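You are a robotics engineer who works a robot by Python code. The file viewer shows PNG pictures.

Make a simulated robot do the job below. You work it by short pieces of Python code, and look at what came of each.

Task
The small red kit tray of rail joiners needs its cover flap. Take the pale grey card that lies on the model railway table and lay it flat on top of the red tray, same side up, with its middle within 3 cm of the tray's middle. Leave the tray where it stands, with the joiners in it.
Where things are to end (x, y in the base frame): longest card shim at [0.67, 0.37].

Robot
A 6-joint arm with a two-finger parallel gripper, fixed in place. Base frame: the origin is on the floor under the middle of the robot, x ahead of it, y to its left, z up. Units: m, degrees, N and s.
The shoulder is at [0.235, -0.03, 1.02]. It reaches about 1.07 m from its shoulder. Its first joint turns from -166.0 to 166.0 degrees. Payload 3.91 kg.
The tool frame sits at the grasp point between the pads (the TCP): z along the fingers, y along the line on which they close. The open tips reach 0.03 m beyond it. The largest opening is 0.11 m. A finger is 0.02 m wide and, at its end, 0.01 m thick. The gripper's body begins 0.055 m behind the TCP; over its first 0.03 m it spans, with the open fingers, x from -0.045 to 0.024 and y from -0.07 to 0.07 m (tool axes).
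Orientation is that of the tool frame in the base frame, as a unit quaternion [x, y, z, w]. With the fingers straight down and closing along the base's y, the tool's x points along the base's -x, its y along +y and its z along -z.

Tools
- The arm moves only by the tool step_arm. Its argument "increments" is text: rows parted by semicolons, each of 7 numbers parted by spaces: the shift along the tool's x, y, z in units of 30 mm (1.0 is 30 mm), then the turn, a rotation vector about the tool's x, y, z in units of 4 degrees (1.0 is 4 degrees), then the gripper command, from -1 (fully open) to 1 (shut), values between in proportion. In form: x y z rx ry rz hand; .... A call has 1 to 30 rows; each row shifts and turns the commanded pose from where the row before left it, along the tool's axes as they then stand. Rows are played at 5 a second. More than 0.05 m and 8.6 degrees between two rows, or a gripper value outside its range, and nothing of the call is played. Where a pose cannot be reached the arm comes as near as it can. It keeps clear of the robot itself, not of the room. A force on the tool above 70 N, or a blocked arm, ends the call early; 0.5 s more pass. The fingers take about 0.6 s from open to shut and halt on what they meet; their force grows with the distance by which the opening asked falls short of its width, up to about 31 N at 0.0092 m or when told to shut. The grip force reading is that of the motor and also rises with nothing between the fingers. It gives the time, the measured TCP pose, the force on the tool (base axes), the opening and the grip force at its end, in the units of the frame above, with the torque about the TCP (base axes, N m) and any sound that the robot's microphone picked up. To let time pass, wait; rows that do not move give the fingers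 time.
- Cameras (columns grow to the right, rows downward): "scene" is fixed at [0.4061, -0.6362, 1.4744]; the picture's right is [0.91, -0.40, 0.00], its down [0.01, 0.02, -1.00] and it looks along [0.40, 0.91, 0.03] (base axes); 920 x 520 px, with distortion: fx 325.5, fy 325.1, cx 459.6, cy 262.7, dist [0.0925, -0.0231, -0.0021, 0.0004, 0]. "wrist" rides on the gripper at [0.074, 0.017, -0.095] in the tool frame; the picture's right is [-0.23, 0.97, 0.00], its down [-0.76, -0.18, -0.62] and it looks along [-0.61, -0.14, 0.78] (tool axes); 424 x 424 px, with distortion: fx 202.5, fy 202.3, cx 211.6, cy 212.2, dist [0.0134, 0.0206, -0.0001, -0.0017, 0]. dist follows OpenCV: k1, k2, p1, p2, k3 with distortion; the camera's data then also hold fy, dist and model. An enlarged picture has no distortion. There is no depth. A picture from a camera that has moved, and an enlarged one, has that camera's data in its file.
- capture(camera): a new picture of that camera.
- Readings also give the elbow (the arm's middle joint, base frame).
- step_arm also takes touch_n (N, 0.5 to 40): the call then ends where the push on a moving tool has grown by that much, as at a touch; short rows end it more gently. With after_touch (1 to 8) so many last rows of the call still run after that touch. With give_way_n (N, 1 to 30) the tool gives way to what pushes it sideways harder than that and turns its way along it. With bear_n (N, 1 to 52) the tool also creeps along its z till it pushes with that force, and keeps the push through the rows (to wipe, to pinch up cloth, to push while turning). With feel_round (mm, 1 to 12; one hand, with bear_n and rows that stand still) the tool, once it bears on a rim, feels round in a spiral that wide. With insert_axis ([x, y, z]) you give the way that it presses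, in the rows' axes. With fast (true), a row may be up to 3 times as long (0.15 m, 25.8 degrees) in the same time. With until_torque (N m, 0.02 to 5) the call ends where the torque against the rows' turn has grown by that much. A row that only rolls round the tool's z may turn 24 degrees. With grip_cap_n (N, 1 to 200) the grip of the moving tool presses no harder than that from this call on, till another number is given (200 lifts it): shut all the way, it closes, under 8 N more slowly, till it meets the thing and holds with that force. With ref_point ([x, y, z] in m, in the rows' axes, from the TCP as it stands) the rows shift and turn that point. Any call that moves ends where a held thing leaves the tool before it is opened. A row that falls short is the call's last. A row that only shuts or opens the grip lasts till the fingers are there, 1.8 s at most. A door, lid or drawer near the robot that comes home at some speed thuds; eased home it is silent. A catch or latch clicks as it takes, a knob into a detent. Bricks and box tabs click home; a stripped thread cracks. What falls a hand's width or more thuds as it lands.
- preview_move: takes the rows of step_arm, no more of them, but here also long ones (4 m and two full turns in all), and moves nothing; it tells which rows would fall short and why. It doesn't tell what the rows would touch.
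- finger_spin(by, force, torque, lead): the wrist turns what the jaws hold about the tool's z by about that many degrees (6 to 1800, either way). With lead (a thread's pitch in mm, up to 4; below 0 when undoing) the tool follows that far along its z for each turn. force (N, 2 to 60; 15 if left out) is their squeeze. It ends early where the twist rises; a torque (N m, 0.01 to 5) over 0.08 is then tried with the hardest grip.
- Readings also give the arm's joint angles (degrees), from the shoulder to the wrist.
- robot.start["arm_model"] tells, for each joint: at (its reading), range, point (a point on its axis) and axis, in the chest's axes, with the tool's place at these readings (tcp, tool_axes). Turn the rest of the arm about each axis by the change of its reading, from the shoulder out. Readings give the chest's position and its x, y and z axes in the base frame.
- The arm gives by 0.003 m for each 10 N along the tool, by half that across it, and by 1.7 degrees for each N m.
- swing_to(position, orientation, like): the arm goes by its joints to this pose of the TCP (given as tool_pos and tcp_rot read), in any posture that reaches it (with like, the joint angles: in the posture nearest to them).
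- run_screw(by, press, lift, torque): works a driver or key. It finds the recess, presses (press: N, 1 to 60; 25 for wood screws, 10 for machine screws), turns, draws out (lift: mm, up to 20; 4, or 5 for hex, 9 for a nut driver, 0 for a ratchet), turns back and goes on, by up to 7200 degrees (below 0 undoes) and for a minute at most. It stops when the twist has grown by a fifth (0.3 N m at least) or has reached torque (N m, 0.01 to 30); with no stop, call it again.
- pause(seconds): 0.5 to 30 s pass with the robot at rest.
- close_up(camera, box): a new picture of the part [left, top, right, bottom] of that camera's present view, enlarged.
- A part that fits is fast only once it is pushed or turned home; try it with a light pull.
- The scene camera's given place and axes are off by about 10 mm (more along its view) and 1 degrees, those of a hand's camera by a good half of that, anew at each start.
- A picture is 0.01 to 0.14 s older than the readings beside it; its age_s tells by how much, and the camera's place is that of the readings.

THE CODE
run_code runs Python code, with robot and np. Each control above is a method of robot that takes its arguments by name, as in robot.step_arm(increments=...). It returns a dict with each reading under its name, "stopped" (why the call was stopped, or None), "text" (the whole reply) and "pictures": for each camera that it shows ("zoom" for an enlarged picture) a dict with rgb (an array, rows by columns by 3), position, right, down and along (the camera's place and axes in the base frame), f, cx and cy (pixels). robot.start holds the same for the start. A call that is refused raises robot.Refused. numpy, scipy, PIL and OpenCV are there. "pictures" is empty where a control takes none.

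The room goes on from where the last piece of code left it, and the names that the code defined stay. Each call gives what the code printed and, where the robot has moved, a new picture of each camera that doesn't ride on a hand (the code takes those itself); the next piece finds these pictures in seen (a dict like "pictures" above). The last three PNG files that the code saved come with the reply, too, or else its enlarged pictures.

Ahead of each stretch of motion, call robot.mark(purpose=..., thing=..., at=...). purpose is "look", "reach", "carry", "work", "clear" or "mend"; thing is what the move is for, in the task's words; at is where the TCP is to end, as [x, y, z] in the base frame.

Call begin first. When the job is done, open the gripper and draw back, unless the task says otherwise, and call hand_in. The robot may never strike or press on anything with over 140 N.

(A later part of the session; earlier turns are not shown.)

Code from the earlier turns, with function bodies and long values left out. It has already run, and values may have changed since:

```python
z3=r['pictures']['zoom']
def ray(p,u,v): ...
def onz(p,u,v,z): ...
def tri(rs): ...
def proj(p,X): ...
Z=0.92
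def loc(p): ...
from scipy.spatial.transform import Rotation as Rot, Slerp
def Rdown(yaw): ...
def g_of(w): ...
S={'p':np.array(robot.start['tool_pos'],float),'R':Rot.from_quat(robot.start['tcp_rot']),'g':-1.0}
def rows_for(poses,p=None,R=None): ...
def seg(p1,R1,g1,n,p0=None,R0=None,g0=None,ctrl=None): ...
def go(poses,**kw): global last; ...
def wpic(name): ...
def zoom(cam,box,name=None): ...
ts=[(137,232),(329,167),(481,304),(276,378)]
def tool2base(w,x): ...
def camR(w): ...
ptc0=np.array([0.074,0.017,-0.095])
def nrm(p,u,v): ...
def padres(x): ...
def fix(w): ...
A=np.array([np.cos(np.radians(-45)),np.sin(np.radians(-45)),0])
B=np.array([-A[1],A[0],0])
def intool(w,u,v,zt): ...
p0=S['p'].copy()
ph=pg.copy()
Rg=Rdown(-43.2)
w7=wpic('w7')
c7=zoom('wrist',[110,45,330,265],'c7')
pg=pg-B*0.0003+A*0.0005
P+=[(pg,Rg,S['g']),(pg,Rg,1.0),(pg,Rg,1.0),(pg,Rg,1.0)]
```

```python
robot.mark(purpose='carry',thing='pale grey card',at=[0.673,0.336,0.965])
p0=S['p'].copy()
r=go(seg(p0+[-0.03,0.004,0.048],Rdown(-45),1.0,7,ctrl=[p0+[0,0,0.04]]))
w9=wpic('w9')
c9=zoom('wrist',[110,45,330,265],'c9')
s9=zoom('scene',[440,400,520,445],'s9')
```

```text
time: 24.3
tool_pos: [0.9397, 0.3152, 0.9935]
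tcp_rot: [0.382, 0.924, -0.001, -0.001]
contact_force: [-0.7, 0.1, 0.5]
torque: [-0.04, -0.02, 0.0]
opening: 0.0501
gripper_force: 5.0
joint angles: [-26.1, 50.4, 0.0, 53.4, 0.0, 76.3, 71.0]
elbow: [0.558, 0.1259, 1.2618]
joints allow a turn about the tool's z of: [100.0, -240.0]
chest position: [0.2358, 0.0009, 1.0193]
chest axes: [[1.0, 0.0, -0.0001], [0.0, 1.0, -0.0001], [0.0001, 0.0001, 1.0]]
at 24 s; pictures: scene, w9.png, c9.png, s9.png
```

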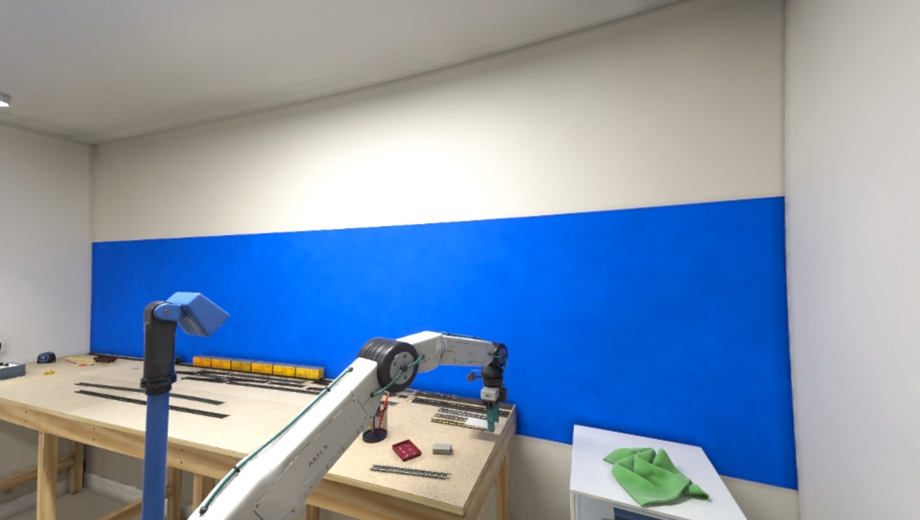

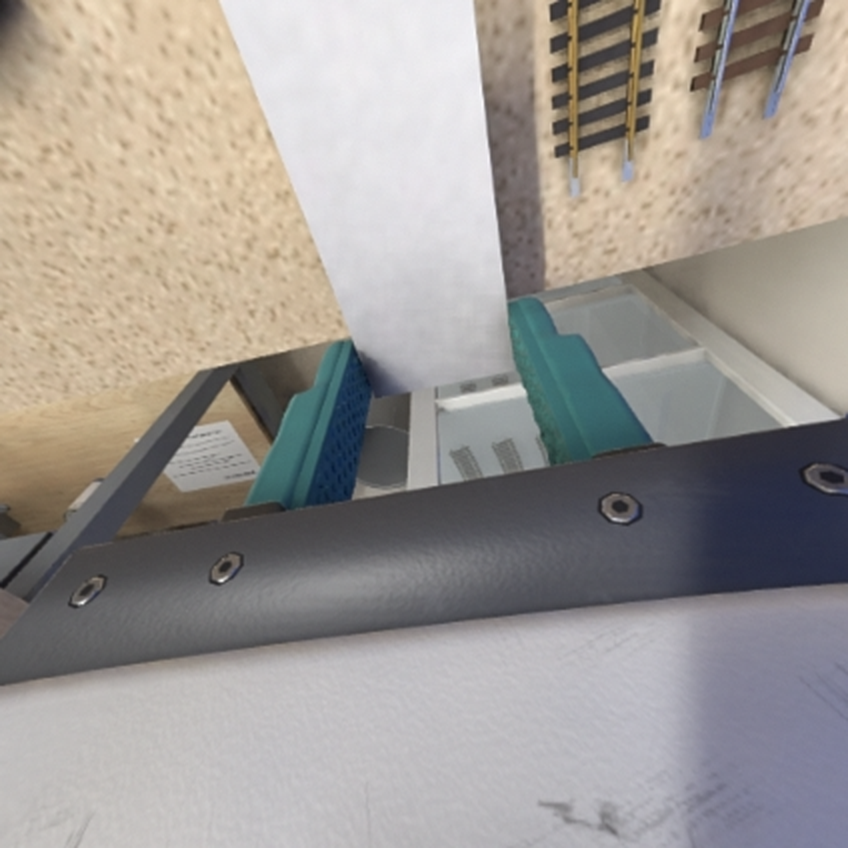

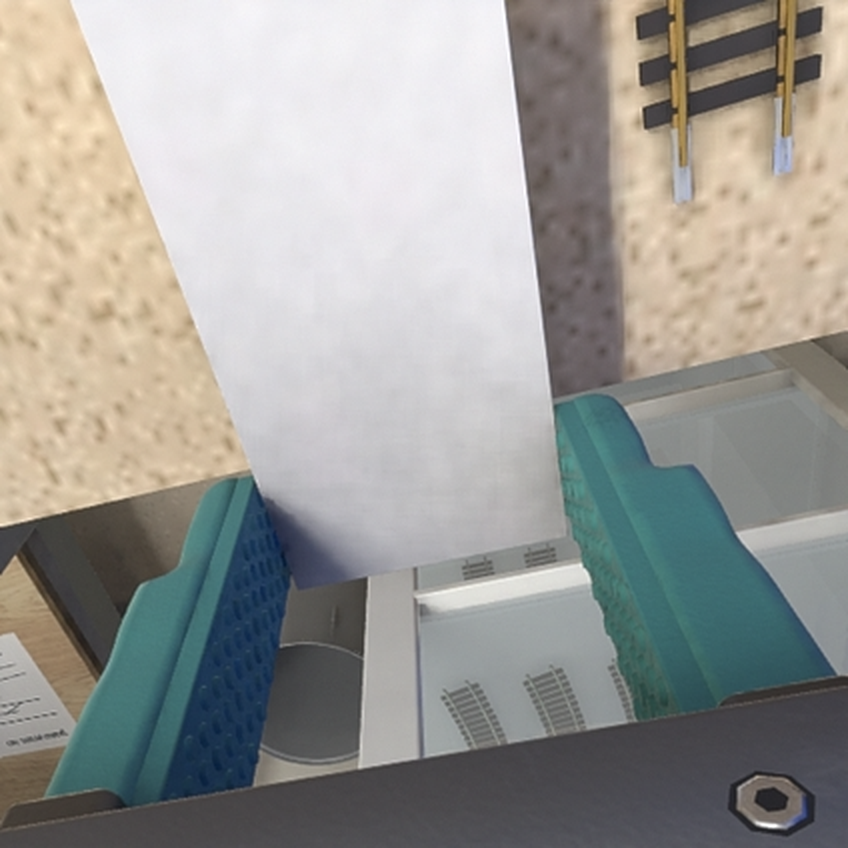

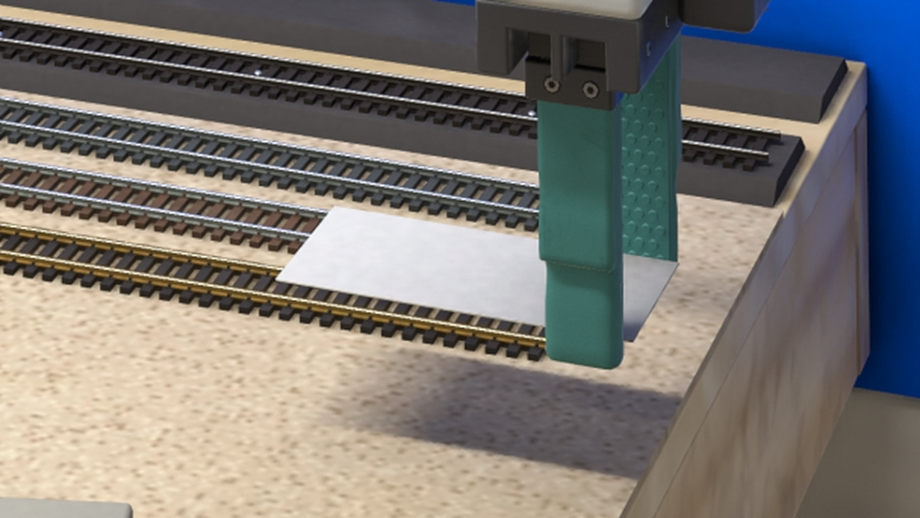

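```python
r=go(seg([0.708,0.334,0.992],Rdown(-78.9),1.0,12,ctrl=[[0.82,0.325,1.02]]))
w10=wpic('w10')
c10=zoom('wrist',[30,10,250,230],'c10')
s10=zoom('scene',[375,420,455,465],'s10')
```

```text
time: 27.1
tool_pos: [0.7075, 0.3314, 0.9907]
tcp_rot: [0.635, 0.772, 0.0, 0.0]
contact_force: [0.0, 0.7, 0.0]
torque: [0.03, -0.02, 0.02]
opening: 0.0501
gripper_force: 4.7
joint angles: [-37.5, 24.0, 0.0, 99.0, 0.0, 57.0, 116.3]
elbow: [0.4038, 0.0992, 1.3973]
joints allow a turn about the tool's z of: [50.0, -280.0]
chest position: [0.2358, 0.0009, 1.0193]
chest axes: [[1.0, 0.0, -0.0001], [0.0, 1.0, 0.0], [0.0001, 0.0, 1.0]]
at 27 s; pictures: scene, w10.png, c10.png, s10.png
```

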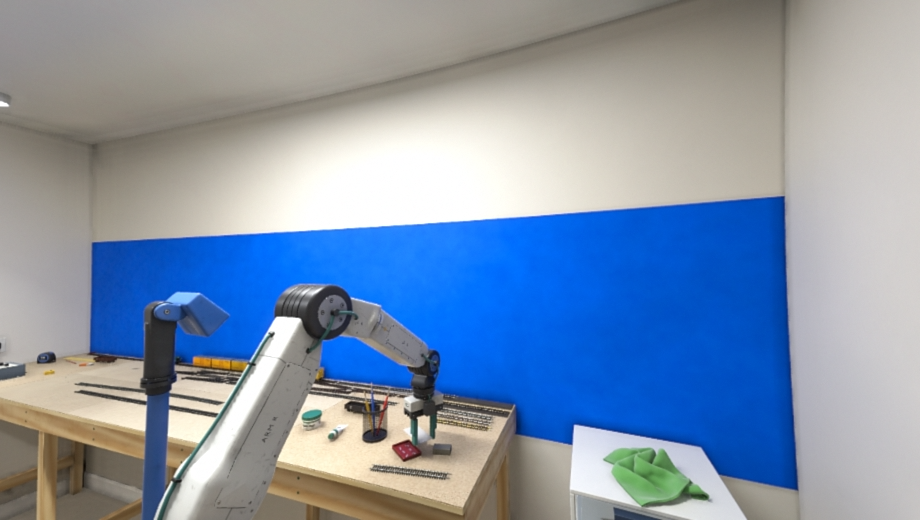

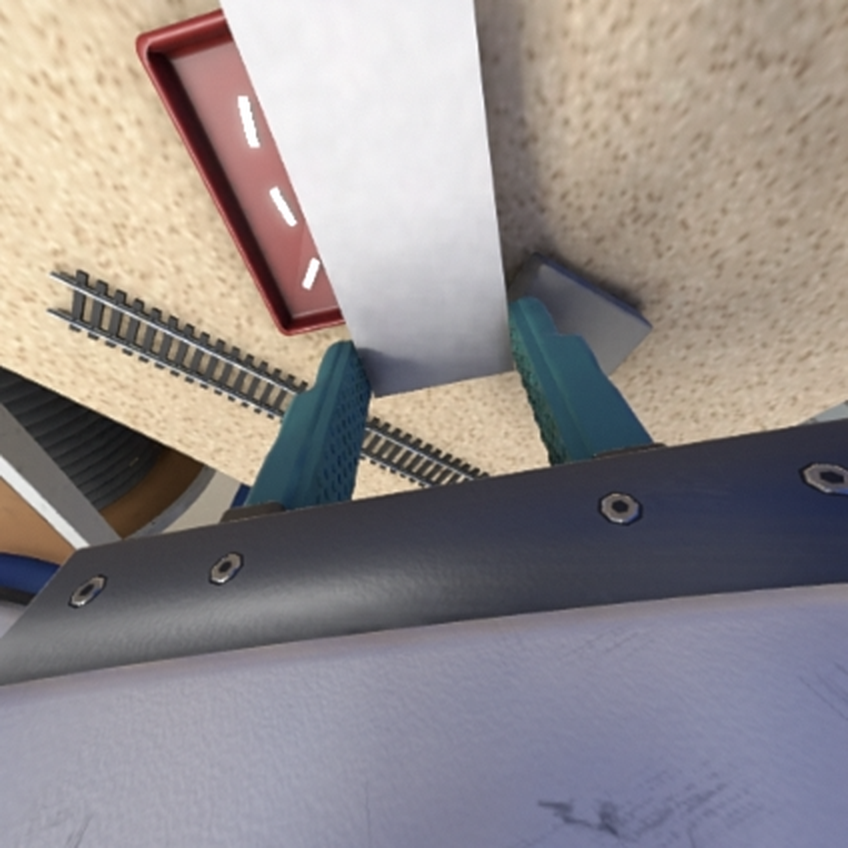

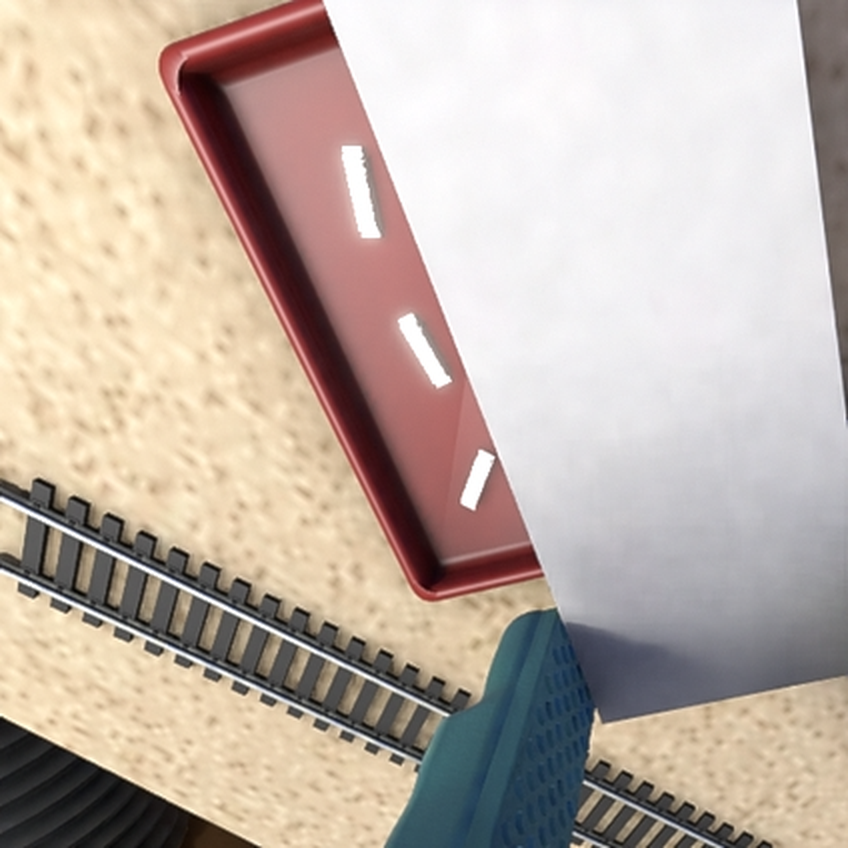

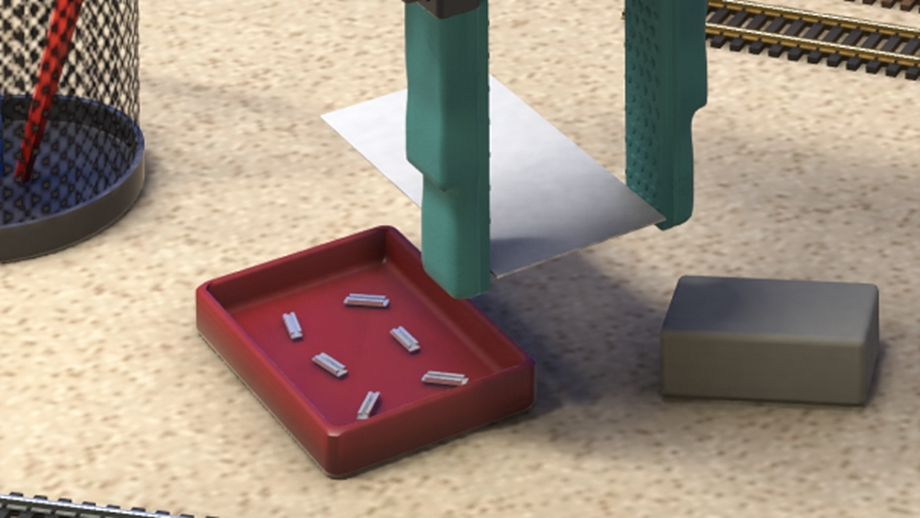

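```python
print(S['p'],w10['position']-w10['tR'].apply(ptc0))
# tray height from the scene picture: near corner's foot and top
foot=onz(s10,335,479,Z)
o,d=ray(s10,333,434); t=np.linalg.norm((foot-o)[:2])/np.linalg.norm(d[:2]); print('tray top',o+d*t,foot)
for zr in (0.932,0.934):
  zt=0.9915-zr
  for n,u,v in [('farL',153,52),('nearL',419,604),('far',295,0),('near',543,578),('side',165,85),('side',408,582)]:
    print(n,intool(c10,u/2,v/2,zt))
for zt in (0.025,0.0265):
  for n,u,v in [('cL',298,590),('cR',565,537),('L',74,2),('R',505,2)]:
    print(n,intool(c9,u/2,v/2,zt))
T=np.array([onz(z3,u,v,0.932) for u,v in ts]); print(T,T.mean(0),np.linalg.norm(T-np.roll(T,1,0),axis=1))
for zc in (0.965,0.9665):
    C=np.array([onz(s10,u,v,zc) for u,v in [(320,116),(665,218),(499,277)]]); print(C,(C[0]+C[1])/2,T.mean(0)-(C[0]+C[1])/2,np.linalg.norm(C-np.roll(C,1,0),axis=1))
print(np.degrees(np.arctan2(*(C[2]-C[0])[[1,0]])),np.degrees(np.arctan2(*(T[3]-T[0]+T[2]-T[1])[[1,0]])))
```

```text
[0.708 0.334 0.992] [0.7075 0.332  0.9913]
tray top [0.6557 0.3295 0.9313] [0.6562 0.3294 0.92  ]
farL [ 0.0937 -0.063   0.0595]
nearL [ 0.0046 -0.0635  0.0595]
far [ 0.0937 -0.0399  0.0595]
near [ 0.004  -0.036   0.0595]
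side [ 0.0901 -0.0636  0.0595]
side [ 0.0097 -0.0636  0.0595]
farL [ 0.0933 -0.062   0.0575]
nearL [ 0.0053 -0.0626  0.0575]
far [ 0.0933 -0.0393  0.0575]
near [ 0.0047 -0.0354  0.0575]
side [ 0.0897 -0.0626  0.0575]
side [ 0.0103 -0.0626  0.0575]
cL [-0.0123 -0.0246  0.025 ]
cR [-0.0125  0.0244  0.025 ]
L [ 0.0746 -0.025   0.025 ]
R [0.0624 0.0252 0.025 ]
cL [-0.0132 -0.0251  0.0265]
cR [-0.0134  0.0246  0.0265]
L [ 0.0748 -0.0254  0.0265]
R [0.0624 0.0253 0.0265]
[[0.6388 0.4132 0.932 ]
 [0.6958 0.4263 0.932 ]
 [0.7134 0.3407 0.932 ]
 [0.6555 0.3284 0.932 ]] [0.6759 0.3771 0.932 ] [0.0865 0.0584 0.0874 0.0592]
[[0.6768 0.4267 0.965 ]
 [0.7461 0.3342 0.965 ]
 [0.6972 0.323  0.965 ]] [0.7114 0.3805 0.965 ] [-0.0355 -0.0033 -0.033 ] [0.1057 0.1156 0.0502]
[[0.676  0.4236 0.9665]
 [0.7451 0.3314 0.9665]
 [0.6964 0.3201 0.9665]] [0.7105 0.3775 0.9665] [-0.0346 -0.0003 -0.0345] [0.1054 0.1153 0.05  ]
-78.83176506339434 -78.60708773082624
at 27 s; pictures: none, as the robot has not moved
```

```python
Rp=Rdown(-78.7)*Rot.from_euler('y',-2,degrees=True)
pp=np.array([0.6731,0.3360,0.9665])
robot.mark(purpose='carry',thing='pale grey card',at=[0.673,0.335,0.963])
r=go(seg(pp,Rp,1.0,7,ctrl=[[0.674,0.336,0.99]]))
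w11=wpic('w11')
c11=zoom('wrist',[70,0,300,230],'c11')
s11=zoom('scene',[375,425,445,465],'s11')
print(S['p'],w11['position']-w11['tR'].apply(ptc0))
```

```text
time: 28.7
tool_pos: [0.6724, 0.3354, 0.965]
tcp_rot: [0.635, 0.772, -0.01, 0.011]
contact_force: [-0.4, 0.0, -0.6]
torque: [0.02, 0.01, -0.01]
opening: 0.0501
gripper_force: 5.4
joint angles: [-40.3, 23.0, 0.0, 104.5, -1.9, 53.3, 120.3]
elbow: [0.391, 0.1049, 1.3976]
joints allow a turn about the tool's z of: [50.0, -290.0]
chest position: [0.2358, 0.0009, 1.0193]
chest axes: [[1.0, 0.0, -0.0001], [0.0, 1.0, -0.0001], [0.0001, 0.0001, 1.0]]
[0.6731 0.336  0.9665] [0.6722 0.335  0.9644]
at 29 s; pictures: scene, w11.png, c11.png, s11.png
```

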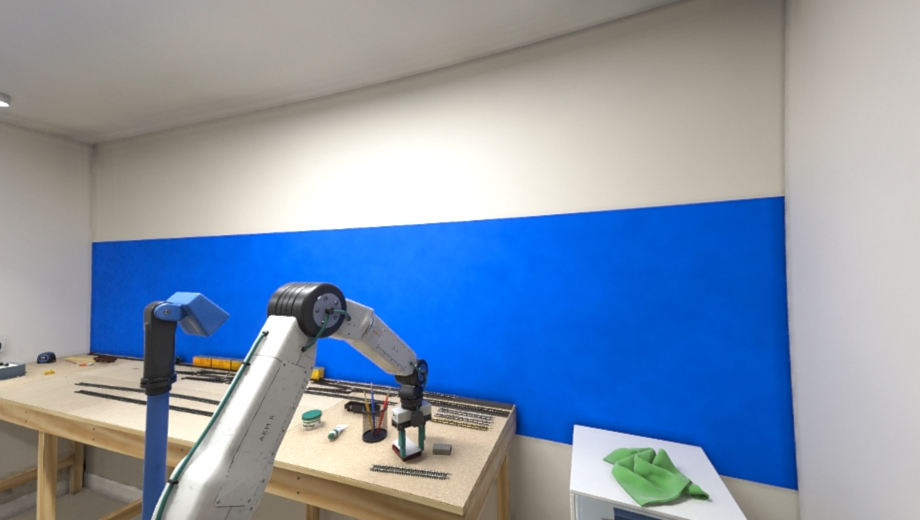

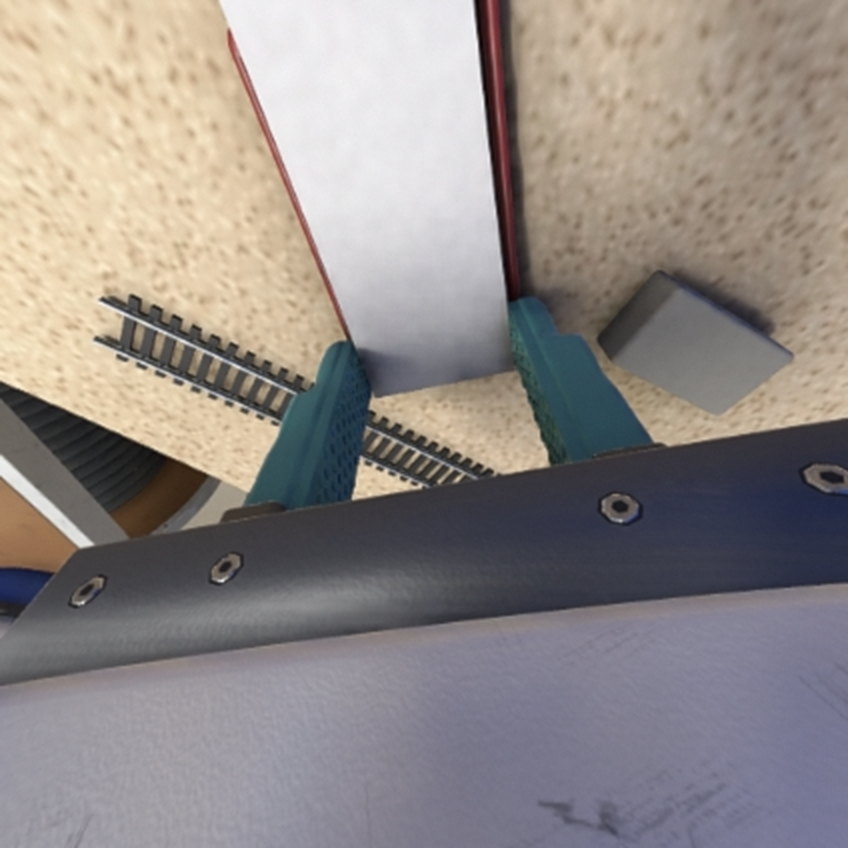

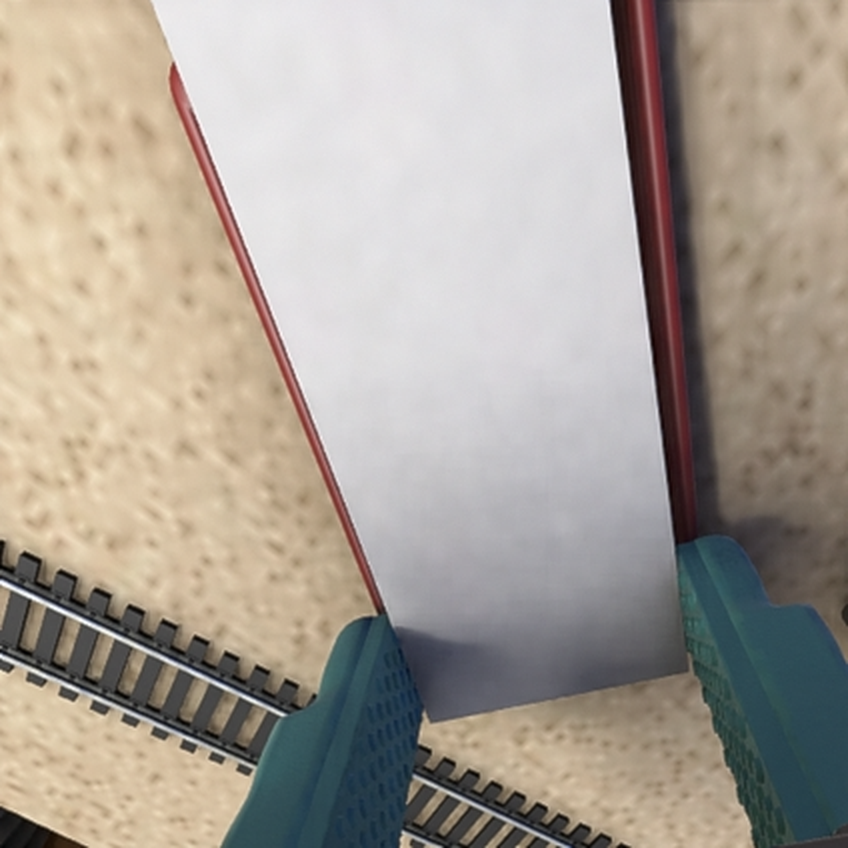

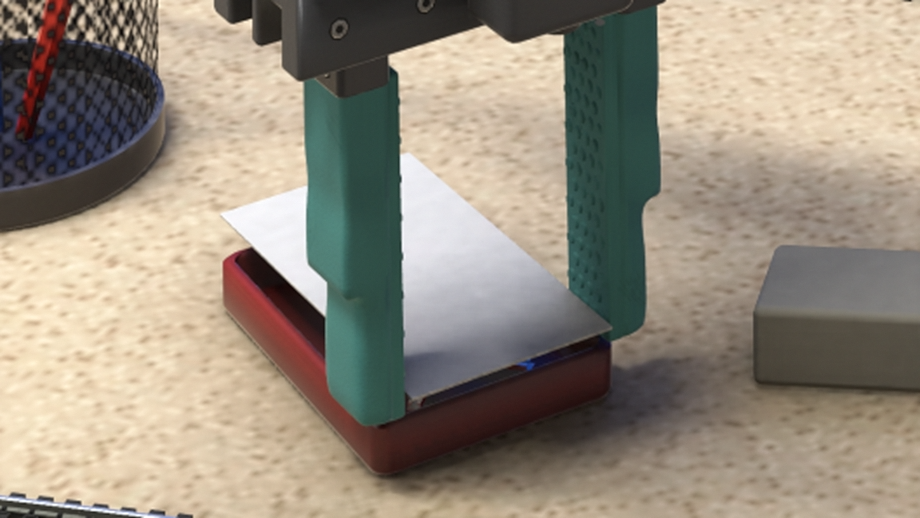

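```python
for n,u,v,zt in [('farL',164,66,0.030),('L',378,614,0.0325),('R',654,2,0.030),('R',696,538,0.0325)]:
    print(n,intool(c11,u/2,v/2,zt))
ta=(T[0]+T[1]-T[2]-T[3]); ta/=np.linalg.norm(ta); tb=np.array([ta[1],-ta[0],0]); tc=T.mean(0)
for dz in (-0.001,0,0.001):
    C=np.array([onz(s11,u,v,z+dz) for u,v,z in [(220,215,.936),(410,153,.936),(612,329,.9398),(417,399,.9398)]])
    print(np.stack([(C-tc)@ta,(C-tc)@tb],1).round(4).tolist())
```

```text
farL [ 0.0848 -0.0284  0.03  ]
L [ 0.0086 -0.0289  0.0325]
R [0.0761 0.0308 0.03  ]
R [0.0093 0.0296 0.0325]
[[0.0569, -0.0233], [0.0578, 0.0275], [-0.0491, 0.0257], [-0.0496, -0.0235]]
[[0.0551, -0.0241], [0.056, 0.0266], [-0.0508, 0.0247], [-0.0513, -0.0243]]
[[0.0532, -0.0249], [0.0541, 0.0257], [-0.0524, 0.0238], [-0.053, -0.0252]]
at 29 s; pictures: none, as the robot has not moved
```

```python
pd=S['p']+[0.0004,0,-0.0022]
r=go(seg(pd,Rp,1.0,3))
robot.mark(purpose='clear',thing='pale grey card',at=[0.69,0.29,1.10])
r=go([(pd,Rp,g_of(0.068))]*3)
s12=zoom('scene',[375,425,445,465],'s12')
c12=zoom('wrist',[70,0,300,230],'c12')
```

```text
time: 29.5
tool_pos: [0.6736, 0.3359, 0.9631]
tcp_rot: [0.634, 0.773, -0.009, 0.011]
contact_force: [-0.1, 0.4, -0.3]
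torque: [-0.04, 0.03, -0.01]
opening: 0.0501
gripper_force: 5.3
joint angles: [-40.3, 23.3, 0.0, 104.3, -1.9, 53.3, 120.3]
elbow: [0.3951, 0.1041, 1.3994]
joints allow a turn about the tool's z of: [50.0, -290.0]
chest position: [0.2358, 0.0009, 1.0193]
chest axes: [[1.0, 0.0, -0.0001], [0.0, 1.0, -0.0001], [0.0001, 0.0001, 1.0]]
time: 30.7
tool_pos: [0.6736, 0.3355, 0.9631]
tcp_rot: [0.634, 0.773, -0.014, 0.013]
contact_force: [0.4, -0.1, 0.0]
mean force: [0.07, -0.06, -0.03]
torque: [0.0, 0.02, -0.01]
opening: 0.0677
gripper_force: 0.1
joint angles: [-40.4, 23.4, 0.0, 104.1, -2.2, 53.8, 120.4]
elbow: [0.3944, 0.1082, 1.3993]
joints allow a turn about the tool's z of: [50.0, -290.0]
chest position: [0.2358, 0.0009, 1.0193]
chest axes: [[1.0, 0.0, -0.0001], [0.0, 1.0, -0.0001], [0.0001, 0.0001, 1.0]]
at 31 s; pictures: scene, s12.png, c12.png
```

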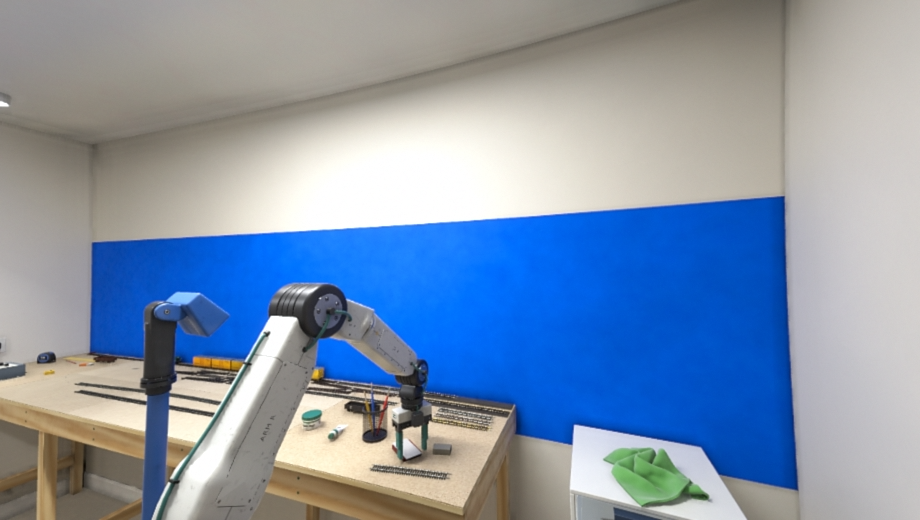

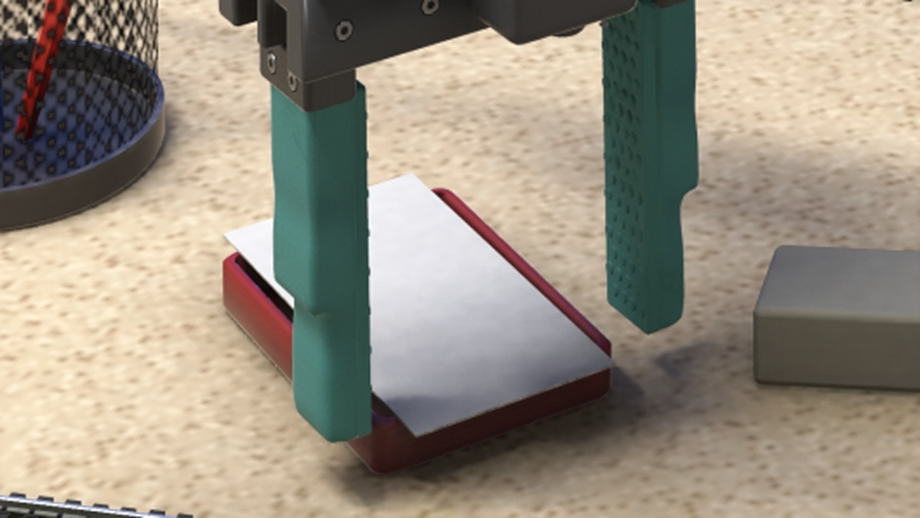

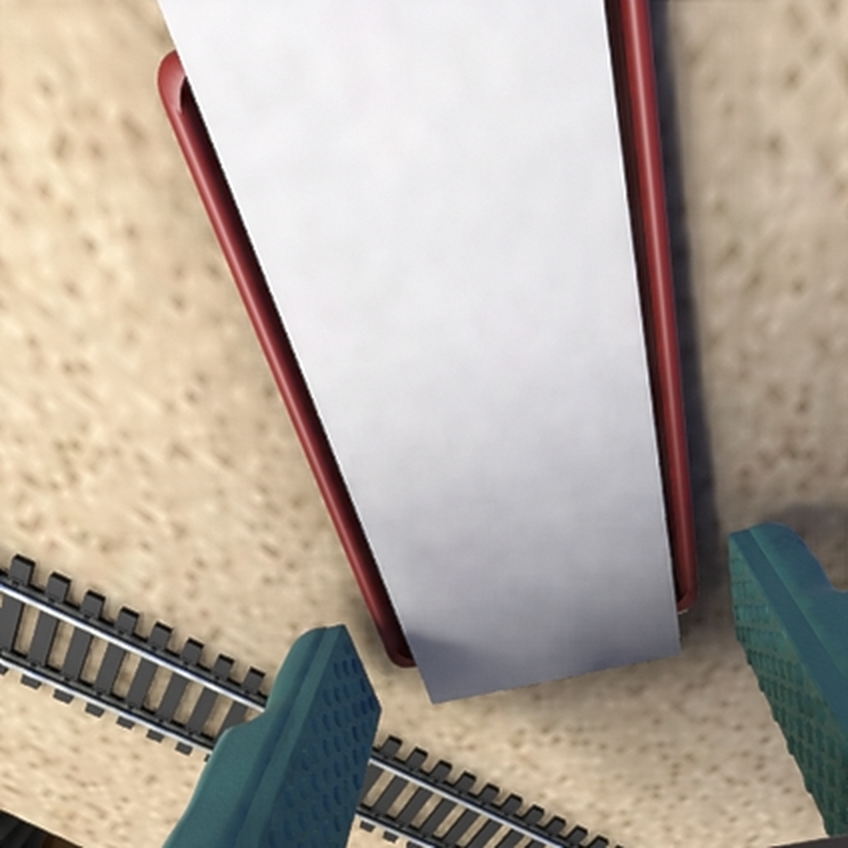

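```python
p0=S['p'].copy()
r=go(seg([0.69,0.29,1.10],Rdown(-78.7),-1.0,8,ctrl=[p0+[0,0,0.08]]))
w13=wpic('w13')
s13=zoom('scene',[375,425,445,465],'s13')
s14=zoom('scene',[340,370,530,510],'s14')
C=np.array([onz(s12,u,v,0.9325) for u,v in [(223,234),(412,174),(614,363),(416,436)]])
print(C.mean(0)-tc,np.linalg.norm(C-np.roll(C,1,0),axis=1))
```

```text
time: 32.6
tool_pos: [0.6901, 0.2905, 1.0994]
tcp_rot: [0.635, 0.772, 0.001, 0.002]
contact_force: [-0.2, 0.1, -0.2]
torque: [0.0, 0.01, 0.01]
opening: 0.1085
gripper_force: 0.0
joint angles: [-35.1, 13.7, 0.0, 98.5, -0.3, 67.7, 114.1]
elbow: [0.3498, 0.0512, 1.4255]
joints allow a turn about the tool's z of: [50.0, -280.0]
chest position: [0.2358, 0.0008, 1.0193]
chest axes: [[1.0, 0.0, -0.0001], [0.0, 1.0, 0.0], [0.0001, 0.0, 1.0]]
[0.0002 0.0004 0.0005] [0.1052 0.0499 0.1042 0.05  ]
at 33 s; pictures: scene, w13.png, s13.png, s14.png
```

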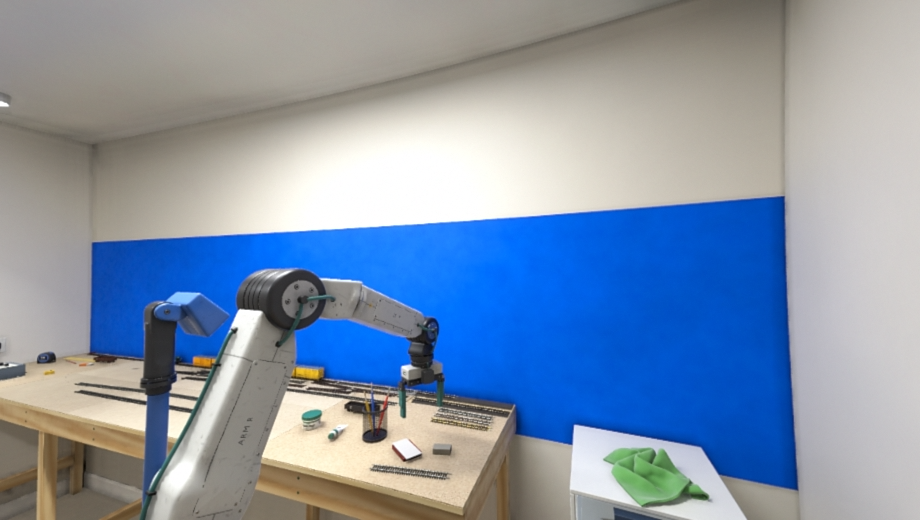

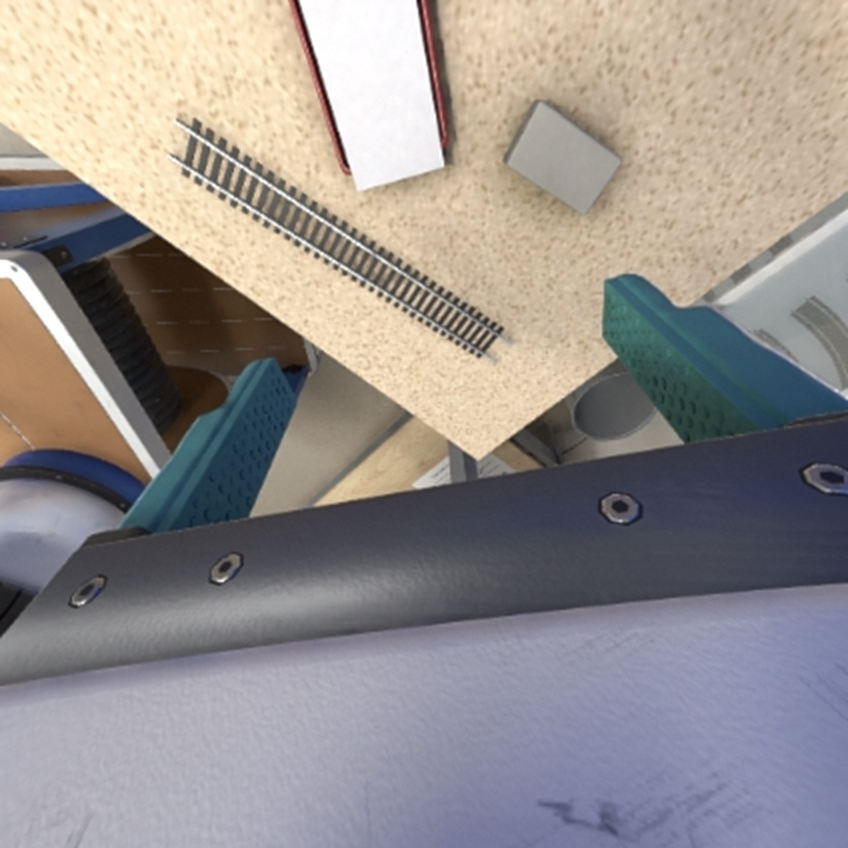

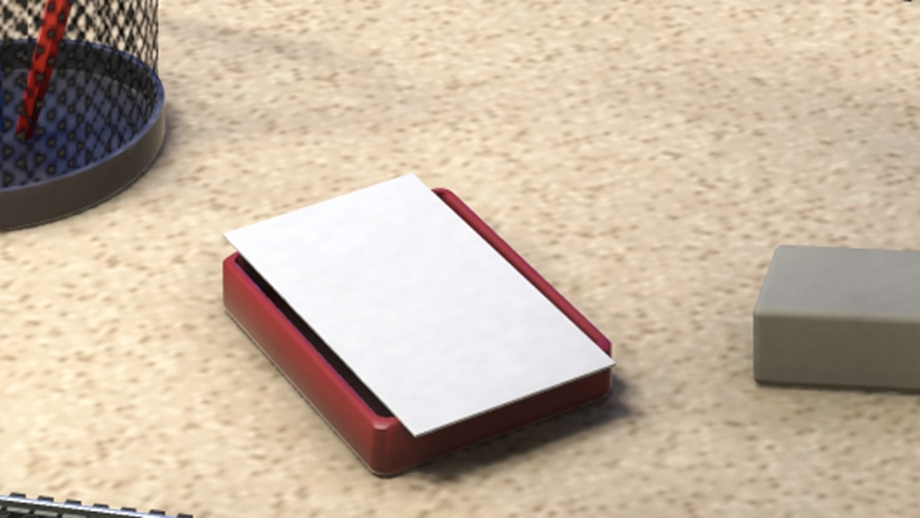

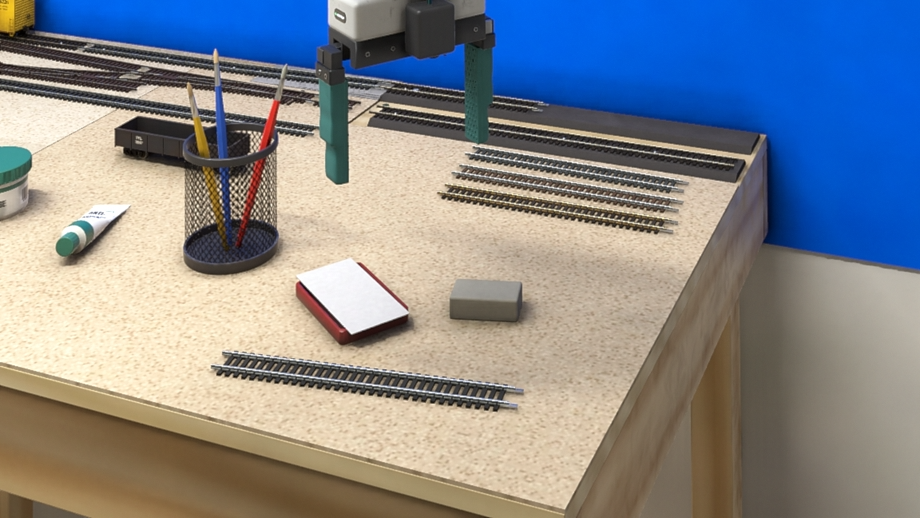

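Request:
hand_in()

```text
Handed in.
```

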